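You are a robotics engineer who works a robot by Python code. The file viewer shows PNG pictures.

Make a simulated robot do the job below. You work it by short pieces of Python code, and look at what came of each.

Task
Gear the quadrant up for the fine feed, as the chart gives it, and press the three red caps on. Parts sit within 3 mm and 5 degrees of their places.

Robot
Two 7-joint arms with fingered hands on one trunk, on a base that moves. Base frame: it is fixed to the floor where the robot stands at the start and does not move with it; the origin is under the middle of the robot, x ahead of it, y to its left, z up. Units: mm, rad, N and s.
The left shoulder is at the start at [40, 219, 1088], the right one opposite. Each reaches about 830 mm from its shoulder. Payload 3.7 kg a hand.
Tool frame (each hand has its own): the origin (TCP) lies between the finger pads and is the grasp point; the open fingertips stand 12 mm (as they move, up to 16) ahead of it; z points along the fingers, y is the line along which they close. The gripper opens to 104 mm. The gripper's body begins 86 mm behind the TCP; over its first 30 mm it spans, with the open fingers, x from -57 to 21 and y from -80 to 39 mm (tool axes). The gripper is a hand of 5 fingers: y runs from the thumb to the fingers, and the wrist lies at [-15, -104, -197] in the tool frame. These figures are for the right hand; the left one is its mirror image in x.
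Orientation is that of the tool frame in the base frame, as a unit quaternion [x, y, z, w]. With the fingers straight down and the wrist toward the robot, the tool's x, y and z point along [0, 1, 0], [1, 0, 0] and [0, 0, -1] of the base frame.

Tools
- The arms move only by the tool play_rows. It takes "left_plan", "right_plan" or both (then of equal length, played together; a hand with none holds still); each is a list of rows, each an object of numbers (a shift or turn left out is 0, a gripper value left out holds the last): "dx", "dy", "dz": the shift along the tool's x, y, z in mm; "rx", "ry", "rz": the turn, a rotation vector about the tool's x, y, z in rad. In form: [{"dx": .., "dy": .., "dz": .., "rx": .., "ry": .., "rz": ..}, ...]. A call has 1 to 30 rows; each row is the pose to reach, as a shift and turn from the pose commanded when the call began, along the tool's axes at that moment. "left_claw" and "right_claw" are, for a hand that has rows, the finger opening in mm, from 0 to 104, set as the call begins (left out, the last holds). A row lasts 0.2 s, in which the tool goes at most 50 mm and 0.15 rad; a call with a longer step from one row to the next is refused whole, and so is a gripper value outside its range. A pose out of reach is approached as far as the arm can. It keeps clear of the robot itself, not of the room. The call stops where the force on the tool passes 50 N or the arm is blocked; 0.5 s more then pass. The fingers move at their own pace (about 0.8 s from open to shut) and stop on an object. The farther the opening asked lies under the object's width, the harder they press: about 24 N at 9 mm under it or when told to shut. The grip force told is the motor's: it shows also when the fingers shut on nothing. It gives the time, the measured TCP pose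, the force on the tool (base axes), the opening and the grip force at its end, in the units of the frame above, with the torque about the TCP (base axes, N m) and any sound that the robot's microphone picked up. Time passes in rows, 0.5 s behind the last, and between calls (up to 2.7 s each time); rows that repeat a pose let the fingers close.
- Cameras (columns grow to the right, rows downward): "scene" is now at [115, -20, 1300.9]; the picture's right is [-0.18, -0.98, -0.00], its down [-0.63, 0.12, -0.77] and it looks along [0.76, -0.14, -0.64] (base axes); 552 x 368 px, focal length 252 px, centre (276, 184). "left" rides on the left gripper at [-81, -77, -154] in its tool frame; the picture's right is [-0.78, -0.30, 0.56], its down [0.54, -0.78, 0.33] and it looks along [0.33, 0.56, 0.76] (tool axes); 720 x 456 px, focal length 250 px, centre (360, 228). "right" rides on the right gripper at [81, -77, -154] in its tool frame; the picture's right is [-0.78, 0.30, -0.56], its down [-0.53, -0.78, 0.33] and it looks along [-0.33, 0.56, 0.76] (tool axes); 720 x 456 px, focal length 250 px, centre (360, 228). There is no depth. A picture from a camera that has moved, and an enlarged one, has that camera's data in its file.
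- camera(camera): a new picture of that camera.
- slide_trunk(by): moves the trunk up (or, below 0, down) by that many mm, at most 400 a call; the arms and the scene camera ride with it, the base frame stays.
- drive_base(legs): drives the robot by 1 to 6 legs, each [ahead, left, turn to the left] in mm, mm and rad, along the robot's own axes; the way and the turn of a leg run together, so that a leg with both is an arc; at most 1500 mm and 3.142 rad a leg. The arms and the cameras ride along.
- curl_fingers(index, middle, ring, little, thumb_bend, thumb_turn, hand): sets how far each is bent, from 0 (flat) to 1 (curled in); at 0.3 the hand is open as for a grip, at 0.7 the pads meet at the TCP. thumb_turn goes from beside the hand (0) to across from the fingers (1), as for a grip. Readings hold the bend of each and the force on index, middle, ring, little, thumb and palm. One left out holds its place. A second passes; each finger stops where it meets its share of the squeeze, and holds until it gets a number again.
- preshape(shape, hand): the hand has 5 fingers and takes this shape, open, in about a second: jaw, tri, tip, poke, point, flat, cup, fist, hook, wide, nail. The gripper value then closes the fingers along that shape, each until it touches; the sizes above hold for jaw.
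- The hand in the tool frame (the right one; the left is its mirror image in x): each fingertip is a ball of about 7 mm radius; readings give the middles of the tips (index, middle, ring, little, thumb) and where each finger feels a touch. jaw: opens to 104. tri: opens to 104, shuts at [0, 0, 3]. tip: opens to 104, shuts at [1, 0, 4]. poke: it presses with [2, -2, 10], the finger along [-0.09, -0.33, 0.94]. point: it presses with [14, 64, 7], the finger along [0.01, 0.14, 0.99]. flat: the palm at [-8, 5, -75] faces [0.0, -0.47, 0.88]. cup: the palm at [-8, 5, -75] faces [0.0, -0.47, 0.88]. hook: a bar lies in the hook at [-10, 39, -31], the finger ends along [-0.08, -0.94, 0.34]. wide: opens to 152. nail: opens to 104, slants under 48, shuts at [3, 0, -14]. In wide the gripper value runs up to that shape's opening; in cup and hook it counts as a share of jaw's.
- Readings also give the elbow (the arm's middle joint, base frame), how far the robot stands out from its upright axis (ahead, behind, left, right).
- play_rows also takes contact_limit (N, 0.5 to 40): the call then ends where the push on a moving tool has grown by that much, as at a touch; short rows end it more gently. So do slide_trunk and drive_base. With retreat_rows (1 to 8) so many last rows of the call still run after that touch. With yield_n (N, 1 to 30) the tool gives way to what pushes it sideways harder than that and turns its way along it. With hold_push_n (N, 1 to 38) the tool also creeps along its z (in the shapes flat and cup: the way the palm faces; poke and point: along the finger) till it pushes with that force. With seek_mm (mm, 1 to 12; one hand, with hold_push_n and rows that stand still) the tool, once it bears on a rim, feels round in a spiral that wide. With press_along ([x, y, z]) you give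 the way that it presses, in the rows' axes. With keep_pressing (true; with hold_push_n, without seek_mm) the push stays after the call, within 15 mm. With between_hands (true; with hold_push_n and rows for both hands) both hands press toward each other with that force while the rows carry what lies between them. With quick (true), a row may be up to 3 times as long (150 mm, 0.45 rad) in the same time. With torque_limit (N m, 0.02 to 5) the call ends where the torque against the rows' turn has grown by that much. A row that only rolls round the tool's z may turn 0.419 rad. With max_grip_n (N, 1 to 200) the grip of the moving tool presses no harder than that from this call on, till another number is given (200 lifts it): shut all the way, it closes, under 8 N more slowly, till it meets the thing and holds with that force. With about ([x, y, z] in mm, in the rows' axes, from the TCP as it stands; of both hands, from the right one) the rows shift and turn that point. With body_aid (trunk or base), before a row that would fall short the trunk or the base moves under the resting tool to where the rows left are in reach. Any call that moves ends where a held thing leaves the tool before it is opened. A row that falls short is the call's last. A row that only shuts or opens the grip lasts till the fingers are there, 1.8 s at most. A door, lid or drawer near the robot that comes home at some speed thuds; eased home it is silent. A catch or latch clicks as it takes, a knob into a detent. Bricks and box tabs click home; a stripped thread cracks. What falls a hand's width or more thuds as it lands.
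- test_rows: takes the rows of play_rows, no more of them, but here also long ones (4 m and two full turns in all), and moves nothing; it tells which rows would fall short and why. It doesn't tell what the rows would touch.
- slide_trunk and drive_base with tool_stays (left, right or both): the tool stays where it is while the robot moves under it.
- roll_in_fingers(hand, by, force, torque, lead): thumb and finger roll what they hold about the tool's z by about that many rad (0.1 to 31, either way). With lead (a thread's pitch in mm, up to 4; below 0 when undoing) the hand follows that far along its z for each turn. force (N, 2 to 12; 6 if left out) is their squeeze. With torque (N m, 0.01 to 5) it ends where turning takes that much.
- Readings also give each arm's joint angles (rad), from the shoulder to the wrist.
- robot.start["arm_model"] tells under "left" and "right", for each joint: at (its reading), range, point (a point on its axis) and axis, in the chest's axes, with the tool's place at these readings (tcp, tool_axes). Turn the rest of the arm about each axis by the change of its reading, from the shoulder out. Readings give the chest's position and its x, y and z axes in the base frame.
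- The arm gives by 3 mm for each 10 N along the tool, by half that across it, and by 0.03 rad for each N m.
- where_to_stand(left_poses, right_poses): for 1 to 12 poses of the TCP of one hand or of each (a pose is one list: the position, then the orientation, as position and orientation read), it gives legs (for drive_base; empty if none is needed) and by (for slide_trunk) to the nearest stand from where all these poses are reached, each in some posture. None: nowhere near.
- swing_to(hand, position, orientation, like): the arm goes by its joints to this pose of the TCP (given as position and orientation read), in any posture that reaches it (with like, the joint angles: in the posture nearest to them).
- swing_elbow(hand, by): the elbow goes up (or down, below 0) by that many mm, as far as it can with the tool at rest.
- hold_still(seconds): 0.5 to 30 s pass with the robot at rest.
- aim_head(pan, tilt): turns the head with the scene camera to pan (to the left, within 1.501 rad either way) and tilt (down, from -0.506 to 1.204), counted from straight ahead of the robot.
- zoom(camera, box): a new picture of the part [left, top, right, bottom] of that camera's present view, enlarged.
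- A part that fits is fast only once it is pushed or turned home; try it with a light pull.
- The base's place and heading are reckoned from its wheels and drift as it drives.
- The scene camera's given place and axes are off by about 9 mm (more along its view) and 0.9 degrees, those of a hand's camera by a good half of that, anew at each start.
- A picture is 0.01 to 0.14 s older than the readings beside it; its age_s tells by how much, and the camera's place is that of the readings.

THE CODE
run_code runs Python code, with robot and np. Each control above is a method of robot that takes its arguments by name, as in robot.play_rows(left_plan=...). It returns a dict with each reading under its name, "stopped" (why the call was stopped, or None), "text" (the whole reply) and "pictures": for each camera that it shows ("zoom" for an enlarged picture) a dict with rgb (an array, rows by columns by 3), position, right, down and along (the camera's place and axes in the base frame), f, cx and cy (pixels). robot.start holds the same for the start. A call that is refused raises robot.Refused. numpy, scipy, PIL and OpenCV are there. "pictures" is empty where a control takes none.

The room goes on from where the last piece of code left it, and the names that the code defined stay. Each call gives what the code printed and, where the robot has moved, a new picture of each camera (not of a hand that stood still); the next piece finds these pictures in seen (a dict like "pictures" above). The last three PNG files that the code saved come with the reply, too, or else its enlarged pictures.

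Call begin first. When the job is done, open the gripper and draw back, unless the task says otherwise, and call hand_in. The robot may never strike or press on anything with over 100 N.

Request:
begin()

```text
The code runs in /workdir/runs/start0.
clock: 0.0
left_position: [427.2, 1.2, 1166.4]
left_orientation: [0.707, 0.707, 0.0, -0.001]
left_ft_force: [-0.8, 0.4, -0.1]
left_wrist_torque: [0.04, -0.05, -0.01]
left_finger_gap: 103.4
left_grasp_force: 0.1
left_shape: jaw
left_bend: [0.3, 0.3, 0.3, 0.3, 0.3, 0.97]
left_finger forces: [0.1, 0.1, 0.0, 0.0, 0.0, 0.1]
left_fingertips: [[-5.3, 57.8, 2.7], [10.6, 59.4, 4.1], [27.4, 60.6, -0.3], [43.5, 56.5, -19.1], [0.0, -58.7, 1.3]]
left_joint angles: [2.026, 0.257, -1.162, 1.66, 1.408, -1.939, 1.337]
left_elbow: [316.7, 282.7, 1232.2]
right_position: [385.6, -453.1, 1081.9]
right_orientation: [0.707, 0.707, 0.0, -0.001]
right_ft_force: [-0.2, 0.8, 0.6]
right_wrist_torque: [-0.03, 0.0, 0.0]
right_finger_gap: 103.7
right_grasp_force: 0.0
right_shape: jaw
right_bend: [0.3, 0.3, 0.3, 0.3, 0.3, 0.97]
right_finger forces: [0.0, 0.1, 0.1, 0.1, 0.0, 0.0]
right_fingertips: [[6.6, 58.4, 3.7], [-11.3, 59.0, 4.3], [-28.1, 58.8, -1.3], [-42.6, 57.0, -19.1], [-0.9, -58.2, 2.7]]
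right_joint angles: [0.803, 1.403, 0.012, 1.873, 1.461, -1.784, 0.302]
right_elbow: [94.0, -531.3, 1066.3]
trunk travel left (down, up): [-325.0, 146.0]
robot x, y, heading: [0.3, 4.4, -0.001]
stands out: [503.0, 387.0, 347.0, 599.0]
chest position: [0.2, -2.6, 1087.8]
chest axes: [[1.0, 0.0, -0.0011], [0.0, 1.0, 0.002], [0.0011, -0.002, 1.0]]
head pan, tilt: [-0.183, 0.689]
at 0 s; pictures: scene, right, left
```

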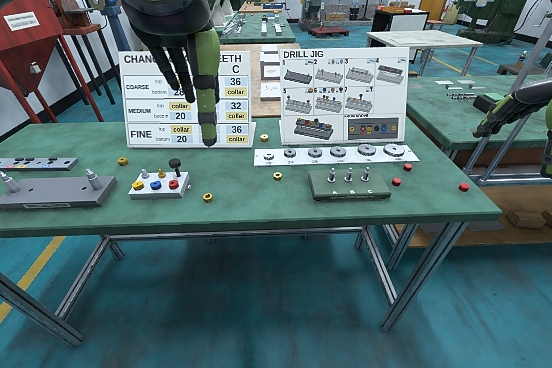

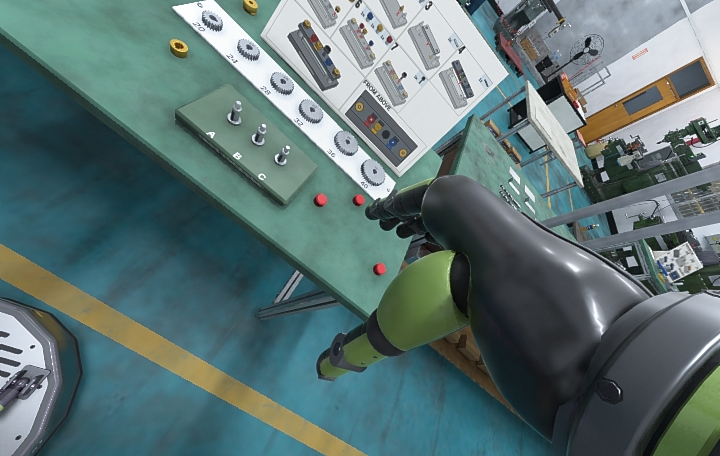

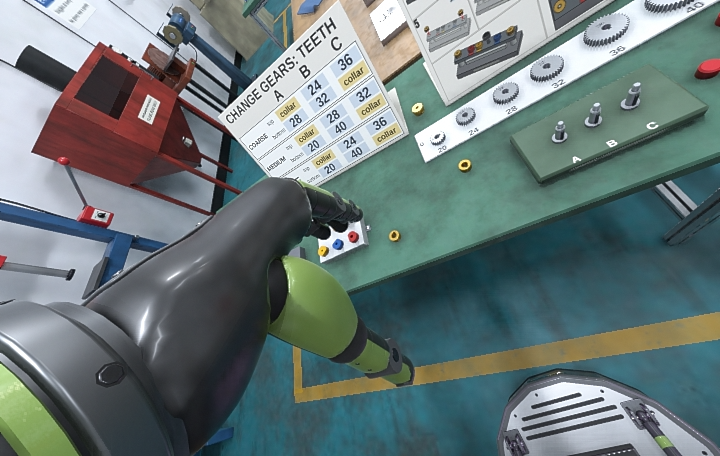

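```python
from PIL import Image
import json
def save(p,name):
    Image.fromarray(np.asarray(p['rgb']).astype(np.uint8)).save(name)
print(robot.start.keys())
print(robot.start['arm_model'])
for k,p in robot.start['pictures'].items():
    print(k,{a:b for a,b in p.items() if a!='rgb'})
z1=robot.zoom(camera='left',box=[210,0,430,200]); 
z2=robot.zoom(camera='scene',box=[240,120,490,220])
z3=robot.zoom(camera='right',box=[150,0,420,290])
print(z1['text'])
```

```text
dict_keys(['stopped', 'text', 'clock', 'left_position', 'left_orientation', 'left_ft_force', 'left_wrist_torque', 'left_finger_gap', 'left_grasp_force', 'left_shape', 'left_bend', 'left_finger forces', 'left_fingertips', 'left_joint angles', 'left_elbow', 'right_position', 'right_orientation', 'right_ft_force', 'right_wrist_torque', 'right_finger_gap', 'right_grasp_force', 'right_shape', 'right_bend', 'right_finger forces', 'right_fingertips', 'right_joint angles', 'right_elbow', 'trunk travel left (down, up)', 'robot x, y, heading', 'stands out', 'chest position', 'chest axes', 'head pan, tilt', 'pictures', 'arm_model'])
{'left': {'at': [2.02633, 0.25691, -1.16274, 1.66016, 1.40848, -1.93906, 1.33675], 'range': [[-1.15192, 2.96706], [-0.40143, 2.56563], [-2.56563, 2.56563], [0.03491, 2.51327], [-2.86234, 2.86234], [-2.00713, 2.00713], [-3.00197, 3.00197]], 'point': [[38.8, 152.8, 0.3], [38.8, 221.3, 0.2], [121.4, 245.6, 40.7], [314.9, 284.4, 144.5], [328.2, 203.0, 193.3], [319.6, 22.6, 277.1], [352.7, 22.5, 233.2]], 'axis': [[0.0, -1.0, 0.002], [-0.441, 0.0018, 0.8975], [-0.8681, -0.255, -0.426], [0.4953, -0.3853, -0.7786], [0.0432, 0.9061, -0.4209], [-0.7763, -0.2347, -0.5851], [-0.6023, 0.0022, 0.7982]], 'slides': [False, False, False, False, False, False, False], 'tcp': [424.2, 7.1, 80.0], 'tool_axes': [[-0.001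, 1.0, -0.0035], [1.0, 0.001, 0.0006], [0.0006, -0.0035, -1.0]]}, 'right': {'at': [0.80338, 1.40307, 0.01239, 1.87291, 1.46014, -1.78285, 0.30177], 'range': [[-1.15192, 2.96706], [-0.40143, 2.56563], [-2.56563, 2.56563], [0.03491, 2.51327], [-2.86234, 2.86234], [-2.00713, 2.00713], [-3.00197, 3.00197]], 'point': [[38.8, -148.5, 0.9], [38.8, -217.0, 1.1], [50.3, -310.8, -9.8], [90.7, -529.8, -20.5], [154.9, -521.2, 50.1], [277.9, -462.9, 195.4], [311.1, -463.0, 151.5]], 'axis': [[0.0, -1.0, 0.002], [-0.6936, -0.0014, -0.7204], [0.1202, -0.9862, -0.1138], [-0.7189, -0.1655, 0.6751], [0.6179, 0.2929, 0.7297], [0.2371, -0.9542, 0.1822], [0.6028, -0.0026, -0.7979]], 'slides': [False, False, False, False, False, False, False], 'tcp': [382.6, -448.5, -1.8], 'tool_axes': [[0.0, 1.0, -0.0032], [1.0, 0.0, 0.0012], [0.0012, -0.0032, -1.0]]}}
scene {'position': array([ 115. ,  -20. , 1300.9]), 'right': array([-0.1824, -0.9832, -0.0018]), 'down': array([-0.6269,  0.1176, -0.7702]), 'along': array([ 0.7575, -0.1394, -0.6378]), 'f': 252.4, 'cx': 276.0, 'cy': 184.0, 'age_s': 0.038}
right {'position': array([ 308.3, -372.7, 1236.9]), 'right': array([ 0.297 , -0.7768,  0.5552]), 'down': array([-0.7764, -0.535 , -0.3333]), 'along': array([ 0.556, -0.332, -0.762]), 'f': 250.5, 'cx': 360.0, 'cy': 228.0, 'age_s': 0.04}
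left {'position': array([ 349.5,  -80.2, 1319.2]), 'right': array([-0.2951, -0.7761, -0.5574]), 'down': array([-0.7784,  0.5336, -0.3309]), 'along': array([ 0.5542,  0.3362, -0.7615]), 'f': 250.5, 'cx': 360.0, 'cy': 228.0, 'age_s': 0.04}
2.28 times; it has an f, cx and cy of its own
at 0 s; pictures: 002_zoom.png, 003_zoom.png, 004_zoom.png
```

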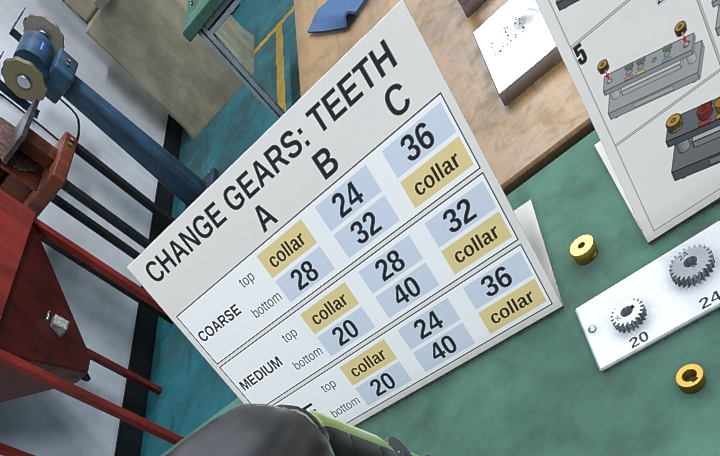

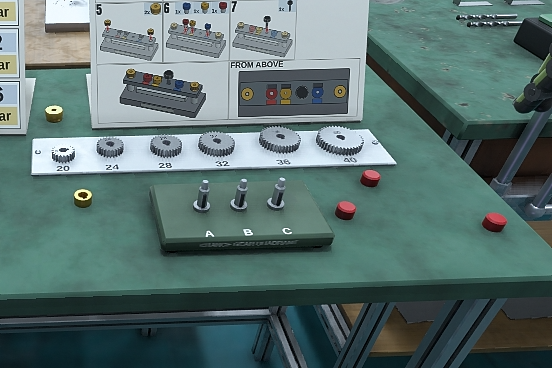

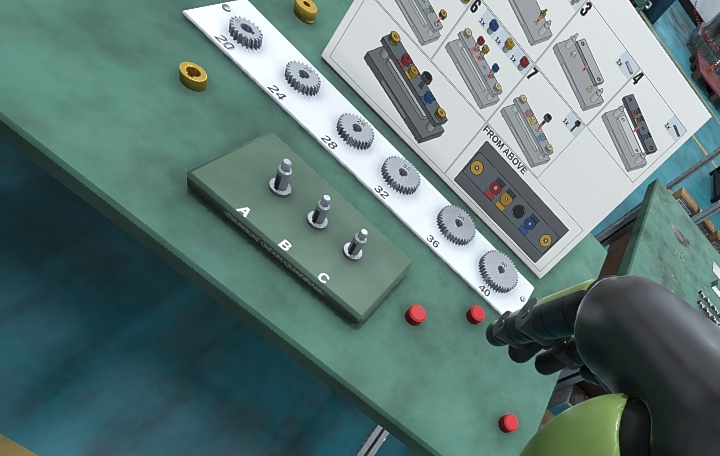

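```python
z1=robot.zoom(camera='scene',box=[100,110,300,230]); 
z2=robot.zoom(camera='left',box=[370,90,490,260])
z3=robot.zoom(camera='left',box=[510,60,680,190])
```

```text
at 0 s; pictures: 005_zoom.png, 006_zoom.png, 007_zoom.png
```

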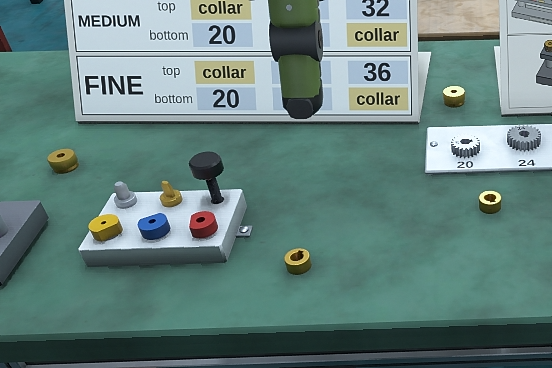

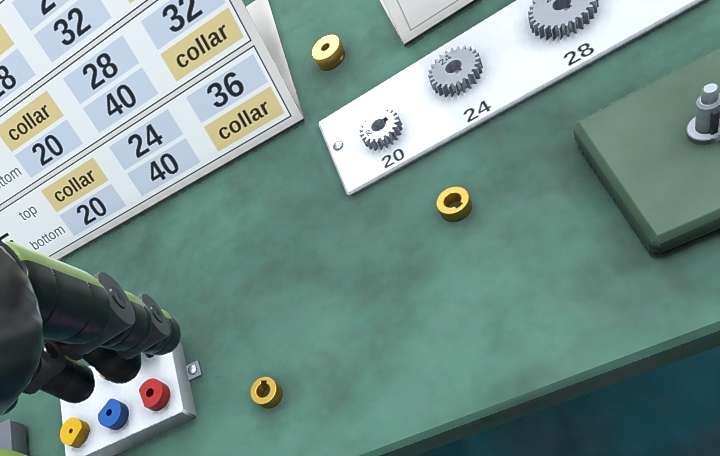

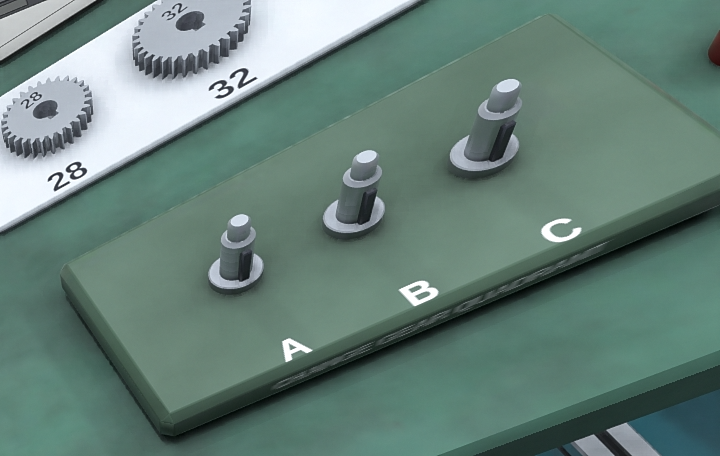

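```python
from scipy.spatial.transform import Rotation as Rot
import cv2
np.set_printoptions(precision=2,suppress=True,linewidth=160)
def ray(p,u,v):
    d=np.array(p['along'])+np.array(p['right'])*(u-p['cx'])/p['f']+np.array(p['down'])*(v-p['cy'])/p['f']
    return np.array(p['position'],float),d/np.linalg.norm(d)
def proj(p,X):
    d=np.asarray(X,float)-np.array(p['position'])
    z=d@np.array(p['along'])
    return np.stack([p['cx']+p['f']*(d@np.array(p['right']))/z,p['cy']+p['f']*(d@np.array(p['down']))/z],-1)
def onz(p,u,v,z):
    o,d=ray(p,u,v); return o+d*(z-o[2])/d[2]
def tri(obs):
    A=np.zeros((3,3));b=np.zeros(3);rs=[]
    for p,u,v in obs:
        o,d=ray(p,u,v);M=np.eye(3)-np.outer(d,d);A+=M;b+=M@o;rs.append((o,M))
    X=np.linalg.solve(A,b)
    return X,[round(float(np.linalg.norm(M@(X-o))),1) for o,M in rs]
S=robot.start['pictures']
pts={'A':[(333,168),(238,103),(560,123)],'B':[(350,168),(263,126),(596,105)],'C':[(368,167),(287,147),(637,85)],
'g20':[(268.5,155),(212,20),(438,138)],'g24':[(290,152),(248,47),(466,115)],'g28':[(315,152),(282,82),(506,92)],'g32':[(338,151),(311,110),(547,67)],'g36':[(367,149),(346,142),(606,28)],
'col1':[(277,175),(179,46),(464,164)],'cap1':[(396,180),(320,199),(709,67)]}
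for k,v in pts.items():
    print(k,*tri([(S[c],*q) for c,q in zip(['scene','right','left'],v)]))
for k,q in {'g40':(394,149),'cap2':(407,165),'cap3':(464,186),'col2':(208,197),'edgeR':(501,211),'edgeL':(0,228),'chartL':(127,148),'chartR':(252,147),'jigL':(281,145),'jigR':(405,143)}.items():
    print(k,onz(S['scene'],*q,860))
```

```text
A [ 589.57 -260.05  929.35] [7.7, 2.5, 7.0]
B [ 582.69 -302.72  929.06] [8.0, 2.8, 7.2]
C [ 573.75 -345.24  932.44] [7.4, 3.5, 6.8]
g20 [ 752.3  -123.81  881.19] [9.3, 2.8, 9.4]
g24 [ 751.56 -190.38  886.25] [9.6, 3.3, 9.4]
g28 [ 739.63 -266.65  884.32] [9.8, 3.2, 9.2]
g32 [ 727.95 -335.83  886.61] [9.5, 3.2, 8.4]
g36 [ 717.16 -424.1   890.01] [8.5, 2.8, 7.1]
col1 [ 660.11 -131.54  875.23] [8.5, 2.7, 8.8]
cap1 [ 565.68 -433.06  884.38] [7.9, 3.4, 6.5]
g40 [ 744.35 -530.14  860.  ]
cap2 [ 654.04 -519.96  860.  ]
cap3 [ 536.38 -615.03  860.  ]
col2 [619.31  65.67 860.  ]
edgeR [ 437.42 -632.85  860.  ]
edgeL [600.31 527.47 860.  ]
chartL [913.81 335.01 860.  ]
chartR [843.28 -73.06 860.  ]
jigL [ 837.97 -170.46  860.  ]
jigR [ 772.66 -587.44  860.  ]
at 0 s; pictures: none, as the robot has not moved
```

```python
z1=robot.zoom(camera='right',box=[165,0,285,76]); 
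z2=robot.zoom(camera='right',box=[300,120,420,200])
z3=robot.zoom(camera='right',box=[205,90,325,170])
```

```text
at 0 s; pictures: 008_zoom.png, 009_zoom.png, 010_zoom.png
```

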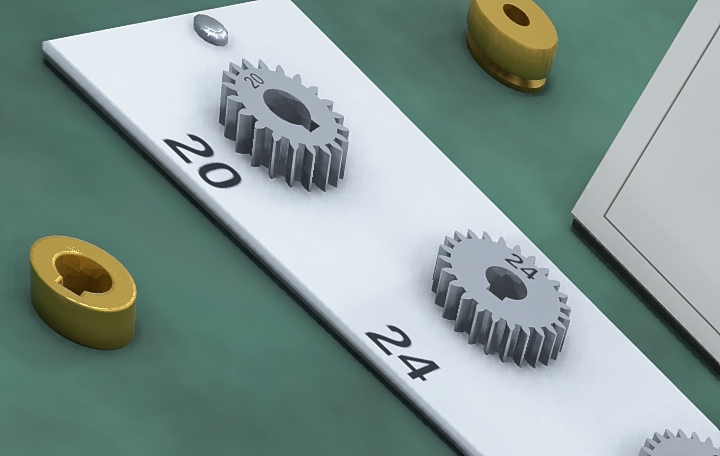

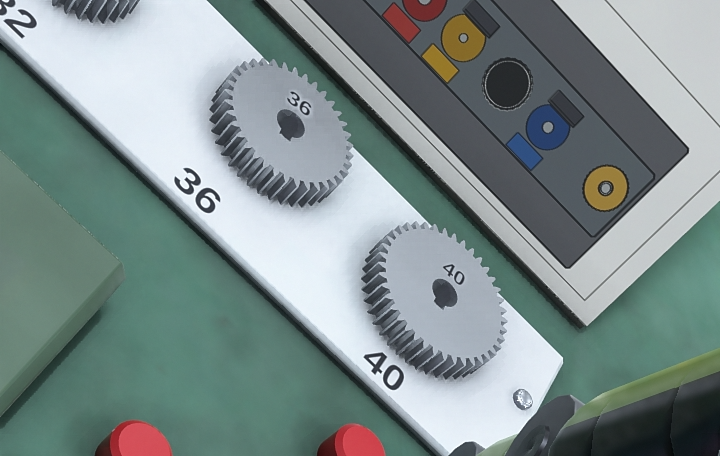

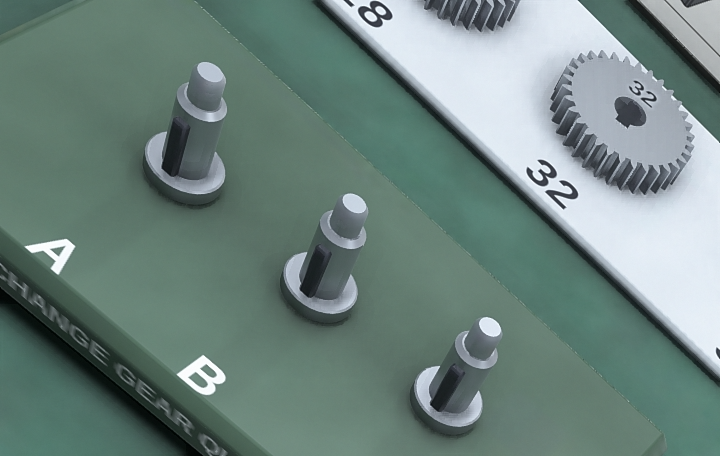

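```python
from scipy.optimize import least_squares
AM=robot.start['arm_model']
def fk(hand,q):
    m=AM[hand];R=np.eye(3);t=np.zeros(3);el=None
    for i in range(7):
        a=np.array(m['axis'][i]);a=a/np.linalg.norm(a);p=np.array(m['point'][i])
        if i==3: el=R@p+t
        Ri=Rot.from_rotvec(a*(q[i]-m['at'][i])).as_matrix()
        t=t+R@(p-Ri@p);R=R@Ri
    return R@np.array(m['tcp'])+t, R@np.array(m['tool_axes']).T, el
R0=np.array([[0,1,0],[1,0,0],[0,0,-1.]])
def Rz(a): return Rot.from_rotvec([0,0,a]).as_matrix()
def Rdown(yaw_deg): return Rz(np.radians(yaw_deg))@R0
def ik(hand,P,R,q0=None,margin=0.05):
    m=AM[hand];lo=np.array(m['range'])[:,0]+margin;hi=np.array(m['range'])[:,1]-margin
    q0=np.clip(np.array(m['at'] if q0 is None else q0),lo+1e-3,hi-1e-3)
    def f(q):
        p,r,_=fk(hand,q)
        return np.r_[p-P,200*Rot.from_matrix(r@R.T).as_rotvec(),0.2*(q-q0)]
    s=least_squares(f,q0,bounds=(lo,hi),max_nfev=60)
    return s.x,np.linalg.norm(s.fun[:6])
import time
t0=time.time()
for chz in [1088,1200]:
  for (x,y) in [(430,-150),(430,-300),(520,-200),(600,-50),(600,-400),(430,-480),(480,100)]:
    out=''
    for sgn in (-1,1):
        q=None;ok=[]
        for yaw in range(0,181,15):
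            q,e=ik('right',np.array([x,y,900-chz]),Rdown(sgn*yaw),q)
            if e<2: ok.append(sgn*yaw)
        out+=str(ok[-1] if ok else None)+' (%d) '%len(ok)
    print(chz,x,y,out)
print(time.time()-t0)
```

```text
1088 430 -150 -105 (8) 180 (13) 
1088 430 -300 -120 (9) 180 (13) 
1088 520 -200 -135 (10) 180 (13) 
1088 600 -50 -90 (7) 105 (8) 
1088 600 -400 -120 (9) 60 (5) 
1088 430 -480 -165 (12) 150 (11) 
1088 480 100 -60 (5) 150 (11) 
1200 430 -150 -90 (7) 180 (13) 
1200 430 -300 -105 (8) 180 (13) 
1200 520 -200 -135 (10) 180 (13) 
1200 600 -50 -75 (6) 90 (7) 
1200 600 -400 -105 (8) 60 (5) 
1200 430 -480 -180 (13) 165 (12) 
1200 480 100 -60 (5) 135 (10) 
50.81121063232422
at 0 s; pictures: none, as the robot has not moved
```

```python
r=robot.drive_base(legs=[[0,0,-0.19],[150,0,0]])
print(r['text'])
```

```text
clock: 2.8
left_position: [567.6, -101.2, 1164.8]
left_orientation: [0.768, 0.64, -0.001, -0.002]
left_ft_force: [-0.1, 0.0, -0.2]
left_wrist_torque: [0.01, -0.03, 0.01]
left_finger_gap: 103.5
left_grasp_force: 0.0
left_shape: jaw
left_bend: [0.3, 0.3, 0.3, 0.3, 0.3, 0.97]
left_finger forces: [0.0, 0.0, 0.0, 0.1, 0.0, 0.0]
left_fingertips: [[-5.3, 57.8, 2.7], [10.6, 59.4, 4.1], [27.4, 60.6, -0.3], [43.5, 56.5, -19.1], [0.0, -58.7, 1.3]]
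left_joint angles: [2.026, 0.257, -1.162, 1.66, 1.41, -1.941, 1.337]
left_elbow: [510.2, 194.4, 1235.2]
right_position: [444.4, -540.9, 1082.6]
right_orientation: [0.769, 0.639, 0.0, -0.002]
right_ft_force: [-0.1, 0.6, 1.1]
right_wrist_torque: [-0.03, -0.01, -0.04]
right_finger_gap: 103.7
right_grasp_force: 0.0
right_shape: jaw
right_bend: [0.3, 0.3, 0.3, 0.3, 0.3, 0.97]
right_finger forces: [0.1, 0.1, 0.0, 0.1, 0.1, 0.0]
right_fingertips: [[6.6, 58.4, 3.7], [-11.3, 59.0, 4.3], [-28.1, 58.8, -1.3], [-42.6, 57.0, -19.1], [-0.9, -58.2, 2.7]]
right_joint angles: [0.812, 1.401, 0.007, 1.871, 1.461, -1.785, 0.302]
right_elbow: [142.9, -567.5, 1064.7]
trunk travel left (down, up): [-325.0, 146.0]
robot x, y, heading: [148.5, -25.9, -0.179]
stands out: [503.0, 387.0, 347.0, 599.0]
chest position: [149.3, -29.4, 1087.1]
chest axes: [[0.9832, -0.1825, -0.0013], [0.1825, 0.9832, 0.002], [0.0009, -0.0022, 1.0]]
head pan, tilt: [-0.183, 0.689]
at 3 s; pictures: scene, right, left
```

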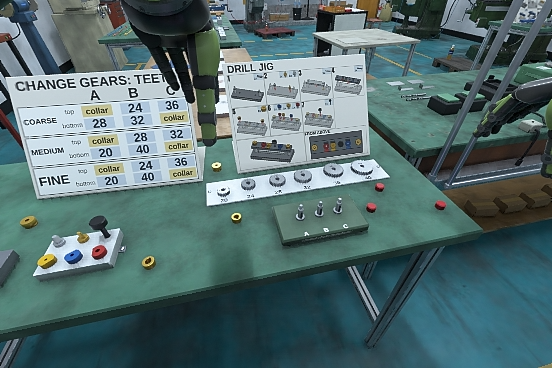

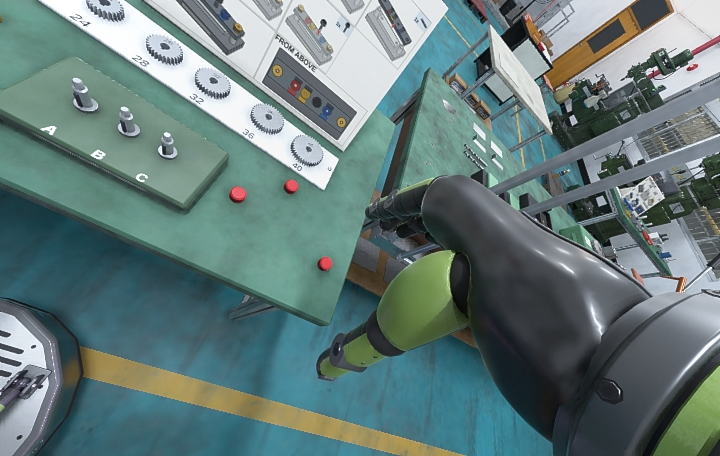

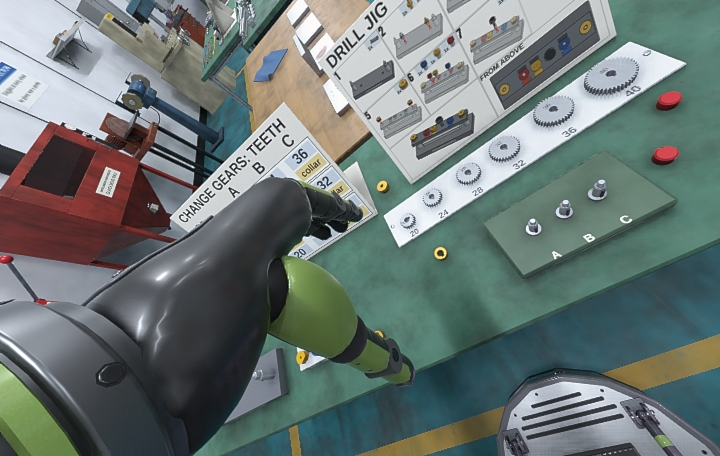

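```python
last=r
def upd(r):
    global last
    if 'right_position' in r: last=r
    return r
def pose(hand,r=None):
    r=r or last
    return np.array(r[hand+'_position'],float),Rot.from_quat(r[hand+'_orientation']).as_matrix()
def mkrows(hand,P,R=None,step=35,astep=0.11,hold=0,nmin=1,ease=True):
    p0,r0=pose(hand)
    R=r0 if R is None else R
    d=r0.T@(np.asarray(P,float)-p0); rv=Rot.from_matrix(r0.T@R).as_rotvec()
    n=max(nmin,int(np.ceil(np.linalg.norm(d)/step)),int(np.ceil(np.linalg.norm(rv)/astep)))
    rows=[dict(zip(['dx','dy','dz','rx','ry','rz'],map(float,np.r_[d,rv]*(i+1)/n))) for i in range(n)]
    return rows+[rows[-1]]*hold
def yawof(R):
    M=R@R0.T; return np.degrees(np.arctan2(M[1,0],M[0,0]))
def brief(hand='right',r=None):
    r=r or last;p,R=pose(hand,r)
    print(hand,'p',p,'yaw %.1f'%yawof(R),'z-ax',np.round(R[:,2]*57.3,1)[:2],'F',r[hand+'_ft_force'],'T',r[hand+'_wrist_torque'],'gap',r[hand+'_finger_gap'],'grip',r[hand+'_grasp_force'],'stop',r.get('stopped'))
def go(hand,P,R=None,step=35,astep=0.11,hold=0,claw=None,nmin=1,quiet=False,**kw):
    rows=mkrows(hand,P,R,step,astep,hold,nmin)
    assert len(rows)<=30,len(rows)
    a={hand+'_plan':rows}
    if claw is not None: a[hand+'_claw']=claw
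    r=upd(robot.play_rows(**a,**kw))
    if not quiet or r.get('stopped'): brief(hand,r)
    return r
def test(hand,P,R=None):
    rows=mkrows(hand,P,R)
    t=robot.test_rows(**{hand+'_plan':rows}); print(t['text']); return t
test('left',[520,200,1150],Rdown(-10))
r=go('left',[520,200,1150],Rdown(-10))
r=upd(robot.aim_head(pan=-0.35,tilt=0.8))
test('right',[560,-330,1050],Rdown(-10))
```

```text
every row is in reach
left fingertips at the last pose, as now bent (base frame): [[576.0, 185.0, 1148.0], [580.0, 201.0, 1147.0], [584.0, 218.0, 1151.0], [583.0, 233.0, 1170.0], [462.0, 211.0, 1149.0]]
left p [ 517.5  200.2 1151. ] yaw -10.1 z-ax [ 0.1 -0.2] F [-0.4, 0.1, 0.1] T [-0.02, 0.04, -0.03] gap 103.5 grip 0.0 stop None
every row is in reach
right fingertips at the last pose, as now bent (base frame): [[619.0, -334.0, 1048.0], [617.0, -351.0, 1047.0], [614.0, -368.0, 1051.0], [609.0, -382.0, 1070.0], [502.0, -320.0, 1048.0]]
at 6 s; pictures: scene, left
```

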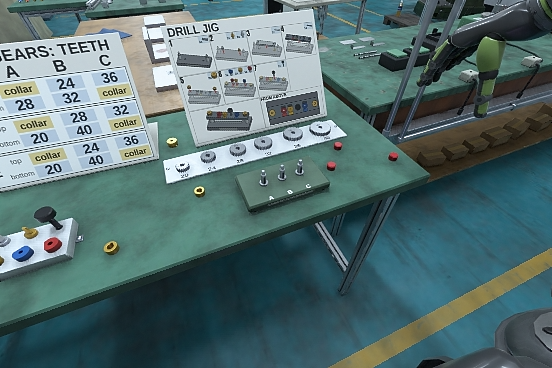

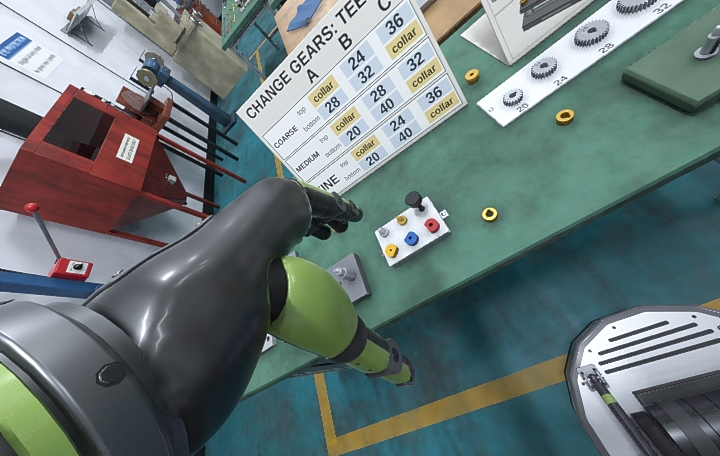

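```python
views=[]
def snap(hand='right',keep=True):
    r=robot.camera(camera=hand); p=dict(r['pictures'][hand]); 
    p['tp'],p['tR']=pose(hand); p['hand']=hand
    if keep: views.append(p)
    return p
r=go('right',[570,-330,1040],Rdown(-10),hold=2)
r2=robot.camera(camera='right'); print(r2.keys()); print(r2['text'])
v=snap()
print({a:b for a,b in v.items() if a!='rgb'})
print(v['tR'].T@(v['position']-v['tp']), v['tR'].T@v['right'], v['tR'].T@v['down'], v['tR'].T@v['along'])
print(r['text'])
```

```text
right p [ 572.9 -329.7 1040.3] yaw -10.0 z-ax [ 0.1 -0.2] F [-0.2, -0.2, 0.5] T [0.02, -0.03, 0.01] gap 103.7 grip 0.1 stop None
dict_keys(['stopped', 'text', 'taken', 'pictures'])
taken
{'position': array([ 511.8, -236.2, 1194. ]), 'right': array([ 0.15, -0.82,  0.56]), 'down': array([-0.86, -0.39, -0.33]), 'along': array([ 0.49, -0.43, -0.76]), 'f': 250.5, 'cx': 360.0, 'cy': 228.0, 'age_s': 0.025, 'tp': array([ 572.9, -329.7, 1040.3]), 'tR': array([[ 0.17,  0.98,  0.  ],
       [ 0.98, -0.17, -0.  ],
       [-0.  ,  0.  , -1.  ]]), 'hand': 'right'}
[  81.1   -75.91 -154.14] [-0.78  0.29 -0.55] [-0.53 -0.78  0.33] [-0.33  0.55  0.76]
clock: 9.1
left_position: [520.3, 199.3, 1152.3]
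left_orientation: [0.766, 0.643, 0.0, 0.001]
left_ft_force: [-1.2, 0.5, -0.9]
left_mean force: [-0.02, 0.0, 0.17]
left_wrist_torque: [0.0, 0.0, 0.01]
left_finger_gap: 103.5
left_grasp_force: 0.0
left_shape: jaw
left_bend: [0.3, 0.3, 0.3, 0.3, 0.3, 0.97]
left_finger forces: [0.1, 0.1, 0.0, 0.1, 0.1, 0.0]
left_fingertips: [[-5.3, 57.8, 2.7], [10.6, 59.4, 4.1], [27.4, 60.6, -0.3], [43.5, 56.5, -19.1], [0.0, -58.7, 1.3]]
left_joint angles: [2.283, 1.26, -1.276, 2.147, 1.785, -1.861, 0.929]
left_elbow: [363.7, 458.8, 1166.3]
right_position: [572.9, -329.7, 1040.3]
right_orientation: [0.766, 0.643, 0.0, 0.002]
right_ft_force: [-0.2, -0.2, 0.5]
right_mean force: [0.04, 0.27, 0.19]
right_wrist_torque: [0.02, -0.03, 0.01]
right_finger_gap: 103.7
right_grasp_force: 0.1
right_shape: jaw
right_bend: [0.3, 0.3, 0.3, 0.3, 0.3, 0.97]
right_finger forces: [0.0, 0.1, 0.0, 0.0, 0.0, 0.0]
right_fingertips: [[6.6, 58.4, 3.7], [-11.3, 59.0, 4.3], [-28.1, 58.8, -1.3], [-42.6, 57.0, -19.1], [-0.9, -58.2, 2.7]]
right_joint angles: [1.464, 0.887, -0.895, 2.014, 1.182, -1.794, 0.92]
right_elbow: [313.0, -518.4, 1080.0]
right joints allow a turn about the tool's z of: [2.443, -2.967]
trunk travel left (down, up): [-325.0, 146.0]
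robot x, y, heading: [148.4, -25.8, -0.179]
stands out: [549.0, 386.0, 586.0, 532.0]
chest position: [148.5, -27.0, 1087.9]
chest axes: [[0.9832, -0.1825, -0.0009], [0.1825, 0.9832, -0.0004], [0.001, 0.0002, 1.0]]
head pan, tilt: [-0.351, 0.801]
at 9 s; pictures: scene, right
```

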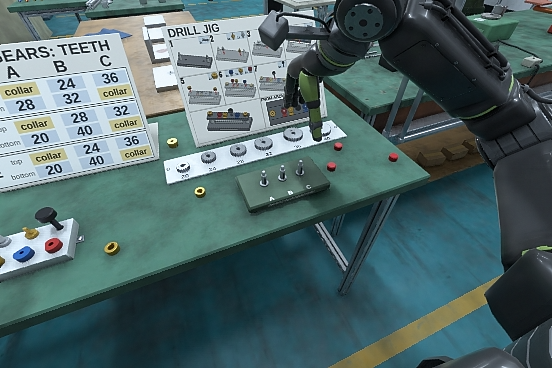

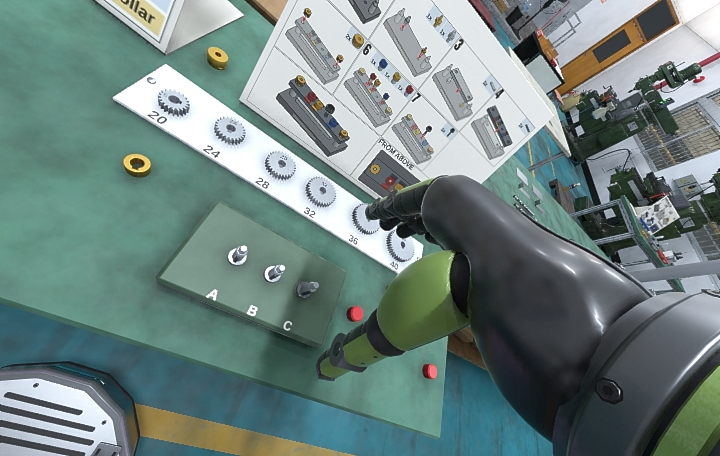

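```python
np.set_printoptions(precision=3,suppress=True,linewidth=160)
ims=[]
for i in range(4):
    r=upd(robot.hold_still(seconds=0.5))
    p=robot.camera(camera='right')['pictures']['right']
    tp,tR=pose('right')
    print(r['clock'],tp,r['right_orientation'],r['chest position'],p['position'],p['along'],tR.T@(p['position']-tp),r['right_joint angles'])
    ims.append(cv2.cvtColor(p['rgb'],cv2.COLOR_RGB2GRAY).astype(np.float32))
for i in range(1,4): print(cv2.phaseCorrelate(ims[0][60:330,100:350].copy(),ims[i][60:330,100:350].copy()))
z=robot.zoom(camera='right',box=[215,230,335,306])
print({a:b for a,b in z['pictures']['zoom'].items() if a!='rgb'})
```

```text
9.6 [ 572.6 -329.9 1040.3] [0.766, 0.643, 0.0, 0.002] [148.5, -27.0, 1087.9] [ 511.3 -236.5 1194. ] [ 0.489 -0.427 -0.761] [  80.97   -76.085 -154.143] [1.464, 0.888, -0.895, 2.016, 1.182, -1.794, 0.92]
10.1 [ 572.6 -330.  1040.3] [0.766, 0.643, 0.0, 0.002] [148.5, -27.0, 1087.9] [ 511.4 -236.5 1194. ] [ 0.489 -0.427 -0.761] [  81.086  -76.004 -154.143] [1.464, 0.888, -0.895, 2.016, 1.182, -1.794, 0.92]
10.6 [ 572.6 -330.  1040.3] [0.766, 0.643, 0.0, 0.002] [148.5, -27.0, 1087.9] [ 511.4 -236.5 1194. ] [ 0.489 -0.427 -0.761] [  81.086  -76.004 -154.143] [1.464, 0.888, -0.895, 2.016, 1.182, -1.794, 0.92]
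11.1 [ 572.6 -329.9 1040.3] [0.766, 0.643, 0.0, 0.002] [148.5, -27.0, 1087.9] [ 511.4 -236.5 1194. ] [ 0.489 -0.427 -0.761] [  80.987  -75.986 -154.142] [1.464, 0.888, -0.895, 2.016, 1.182, -1.794, 0.92]
((-0.054888427340372914, -0.07792121158792042), 0.9877101765385381)
((-0.05909447160416903, -0.07413612031430716), 0.9867021490026403)
((-0.052428431296334566, -0.04790888116667702), 0.9872223047327112)
{'position': array([ 511.4, -236.5, 1194. ]), 'right': array([ 0.154, -0.816,  0.557]), 'down': array([-0.859, -0.389, -0.333]), 'along': array([ 0.489, -0.427, -0.761]), 'f': 1503.1, 'cx': 870.0, 'cy': -12.0, 'age_s': 0.037}
at 11 s; pictures: scene, 030_zoom.png
```

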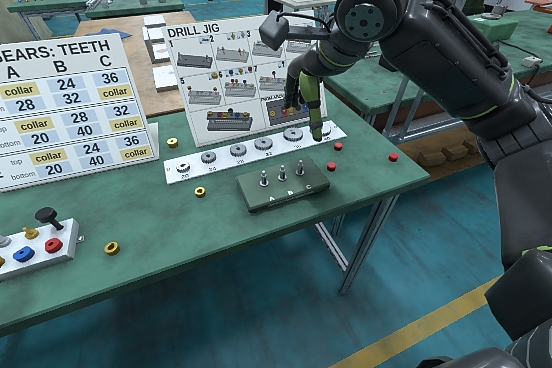

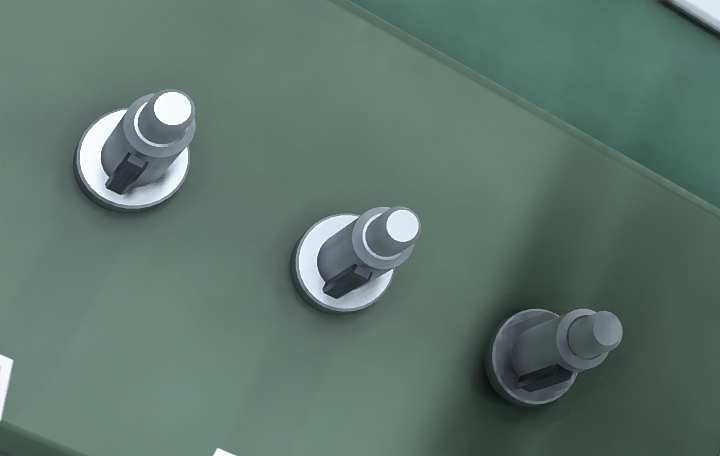

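```python
def zoomat(cam,X,mag=6,p=None):
    p=p or robot.camera(camera=cam)['pictures'][cam]
    H,W=p['rgb'].shape[:2]
    u,v=proj(p,X); w,h=W/mag,H/mag
    l=int(round(np.clip(u-w/2,0,W-w)));t=int(round(np.clip(v-h/2,0,H-h)))
    z=dict(robot.zoom(camera=cam,box=[l,t,l+int(round(w)),t+int(round(h))])['pictures']['zoom'])
    if cam!='scene': z['tp'],z['tR']=pose(cam)
    z['hand']=cam
    return z
cal=[]
def calview(P,yaw):
    go('right',P,Rdown(yaw),hold=2)
    upd(robot.hold_still(seconds=0.5))
    p=snap()
    zs={'full':p}
    zs['studs']=zoomat('right',[580,-300,915],4,p)
    for nm,X in {'g20':[745,-125,880],'g28':[735,-265,880],'g36':[712,-425,880],'cap1':[565,-430,880]}.items():
        u,v=proj(p,X)
        if 0<u<720 and 0<v<456: zs[nm]=zoomat('right',X,3,p)
    cal.append(zs)
t0=time.time()
calview([570,-330,1040],-10)
calview([560,-340,1010],-40)
calview([560,-360,1040],-70)
calview([600,-300,1090],-25)
calview([600,-280,1020],20)
calview([620,-280,1050],55)
print(time.time()-t0)
def montage(ims,name,cols=2):
    h,w=ims[0].shape[:2];rows=(len(ims)+cols-1)//cols
    M=np.zeros((rows*h,cols*w,3),np.uint8)
    for i,im in enumerate(ims): M[(i//cols)*h:(i//cols)*h+im.shape[0],(i%cols)*w:(i%cols)*w+im.shape[1]]=im[:h,:w]
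    Image.fromarray(M).save(name)
montage([c['full']['rgb'] for c in cal],'m1.png')
montage([c['studs']['rgb'] for c in cal],'m2.png')
```

```text
right p [ 568.  -331.8 1039.6] yaw -10.0 z-ax [ 0.1 -0.2] F [-1.0, 0.4, -0.2] T [0.02, -0.02, 0.0] gap 103.7 grip 0.1 stop None
right p [ 558.8 -337.7 1012.6] yaw -40.0 z-ax [0.  0.3] F [0.5, -0.6, 0.3] T [0.01, -0.01, -0.05] gap 103.7 grip 0.1 stop None
right p [ 560.4 -360.2 1038.5] yaw -70.2 z-ax [-0.   0.1] F [-0.4, 0.5, 0.2] T [-0.04, 0.03, 0.02] gap 103.7 grip 0.0 stop None
right p [ 600.4 -299.5 1089.4] yaw -24.8 z-ax [-0.2 -0.1] F [1.1, -1.2, 0.0] T [-0.01, 0.02, 0.0] gap 103.7 grip 0.1 stop None
right p [ 600.2 -279.5 1019.4] yaw 20.1 z-ax [-0.2 -0.3] F [0.7, 0.0, 0.6] T [0.05, 0.01, 0.0] gap 103.7 grip 0.1 stop None
right p [ 619.8 -280.8 1050.5] yaw 55.4 z-ax [0.4 0.1] F [-0.4, 0.0, 1.3] T [-0.04, 0.02, -0.01] gap 103.7 grip 0.1 stop None
89.95891308784485
at 24 s; pictures: scene, right, m1.png, m2.png
```

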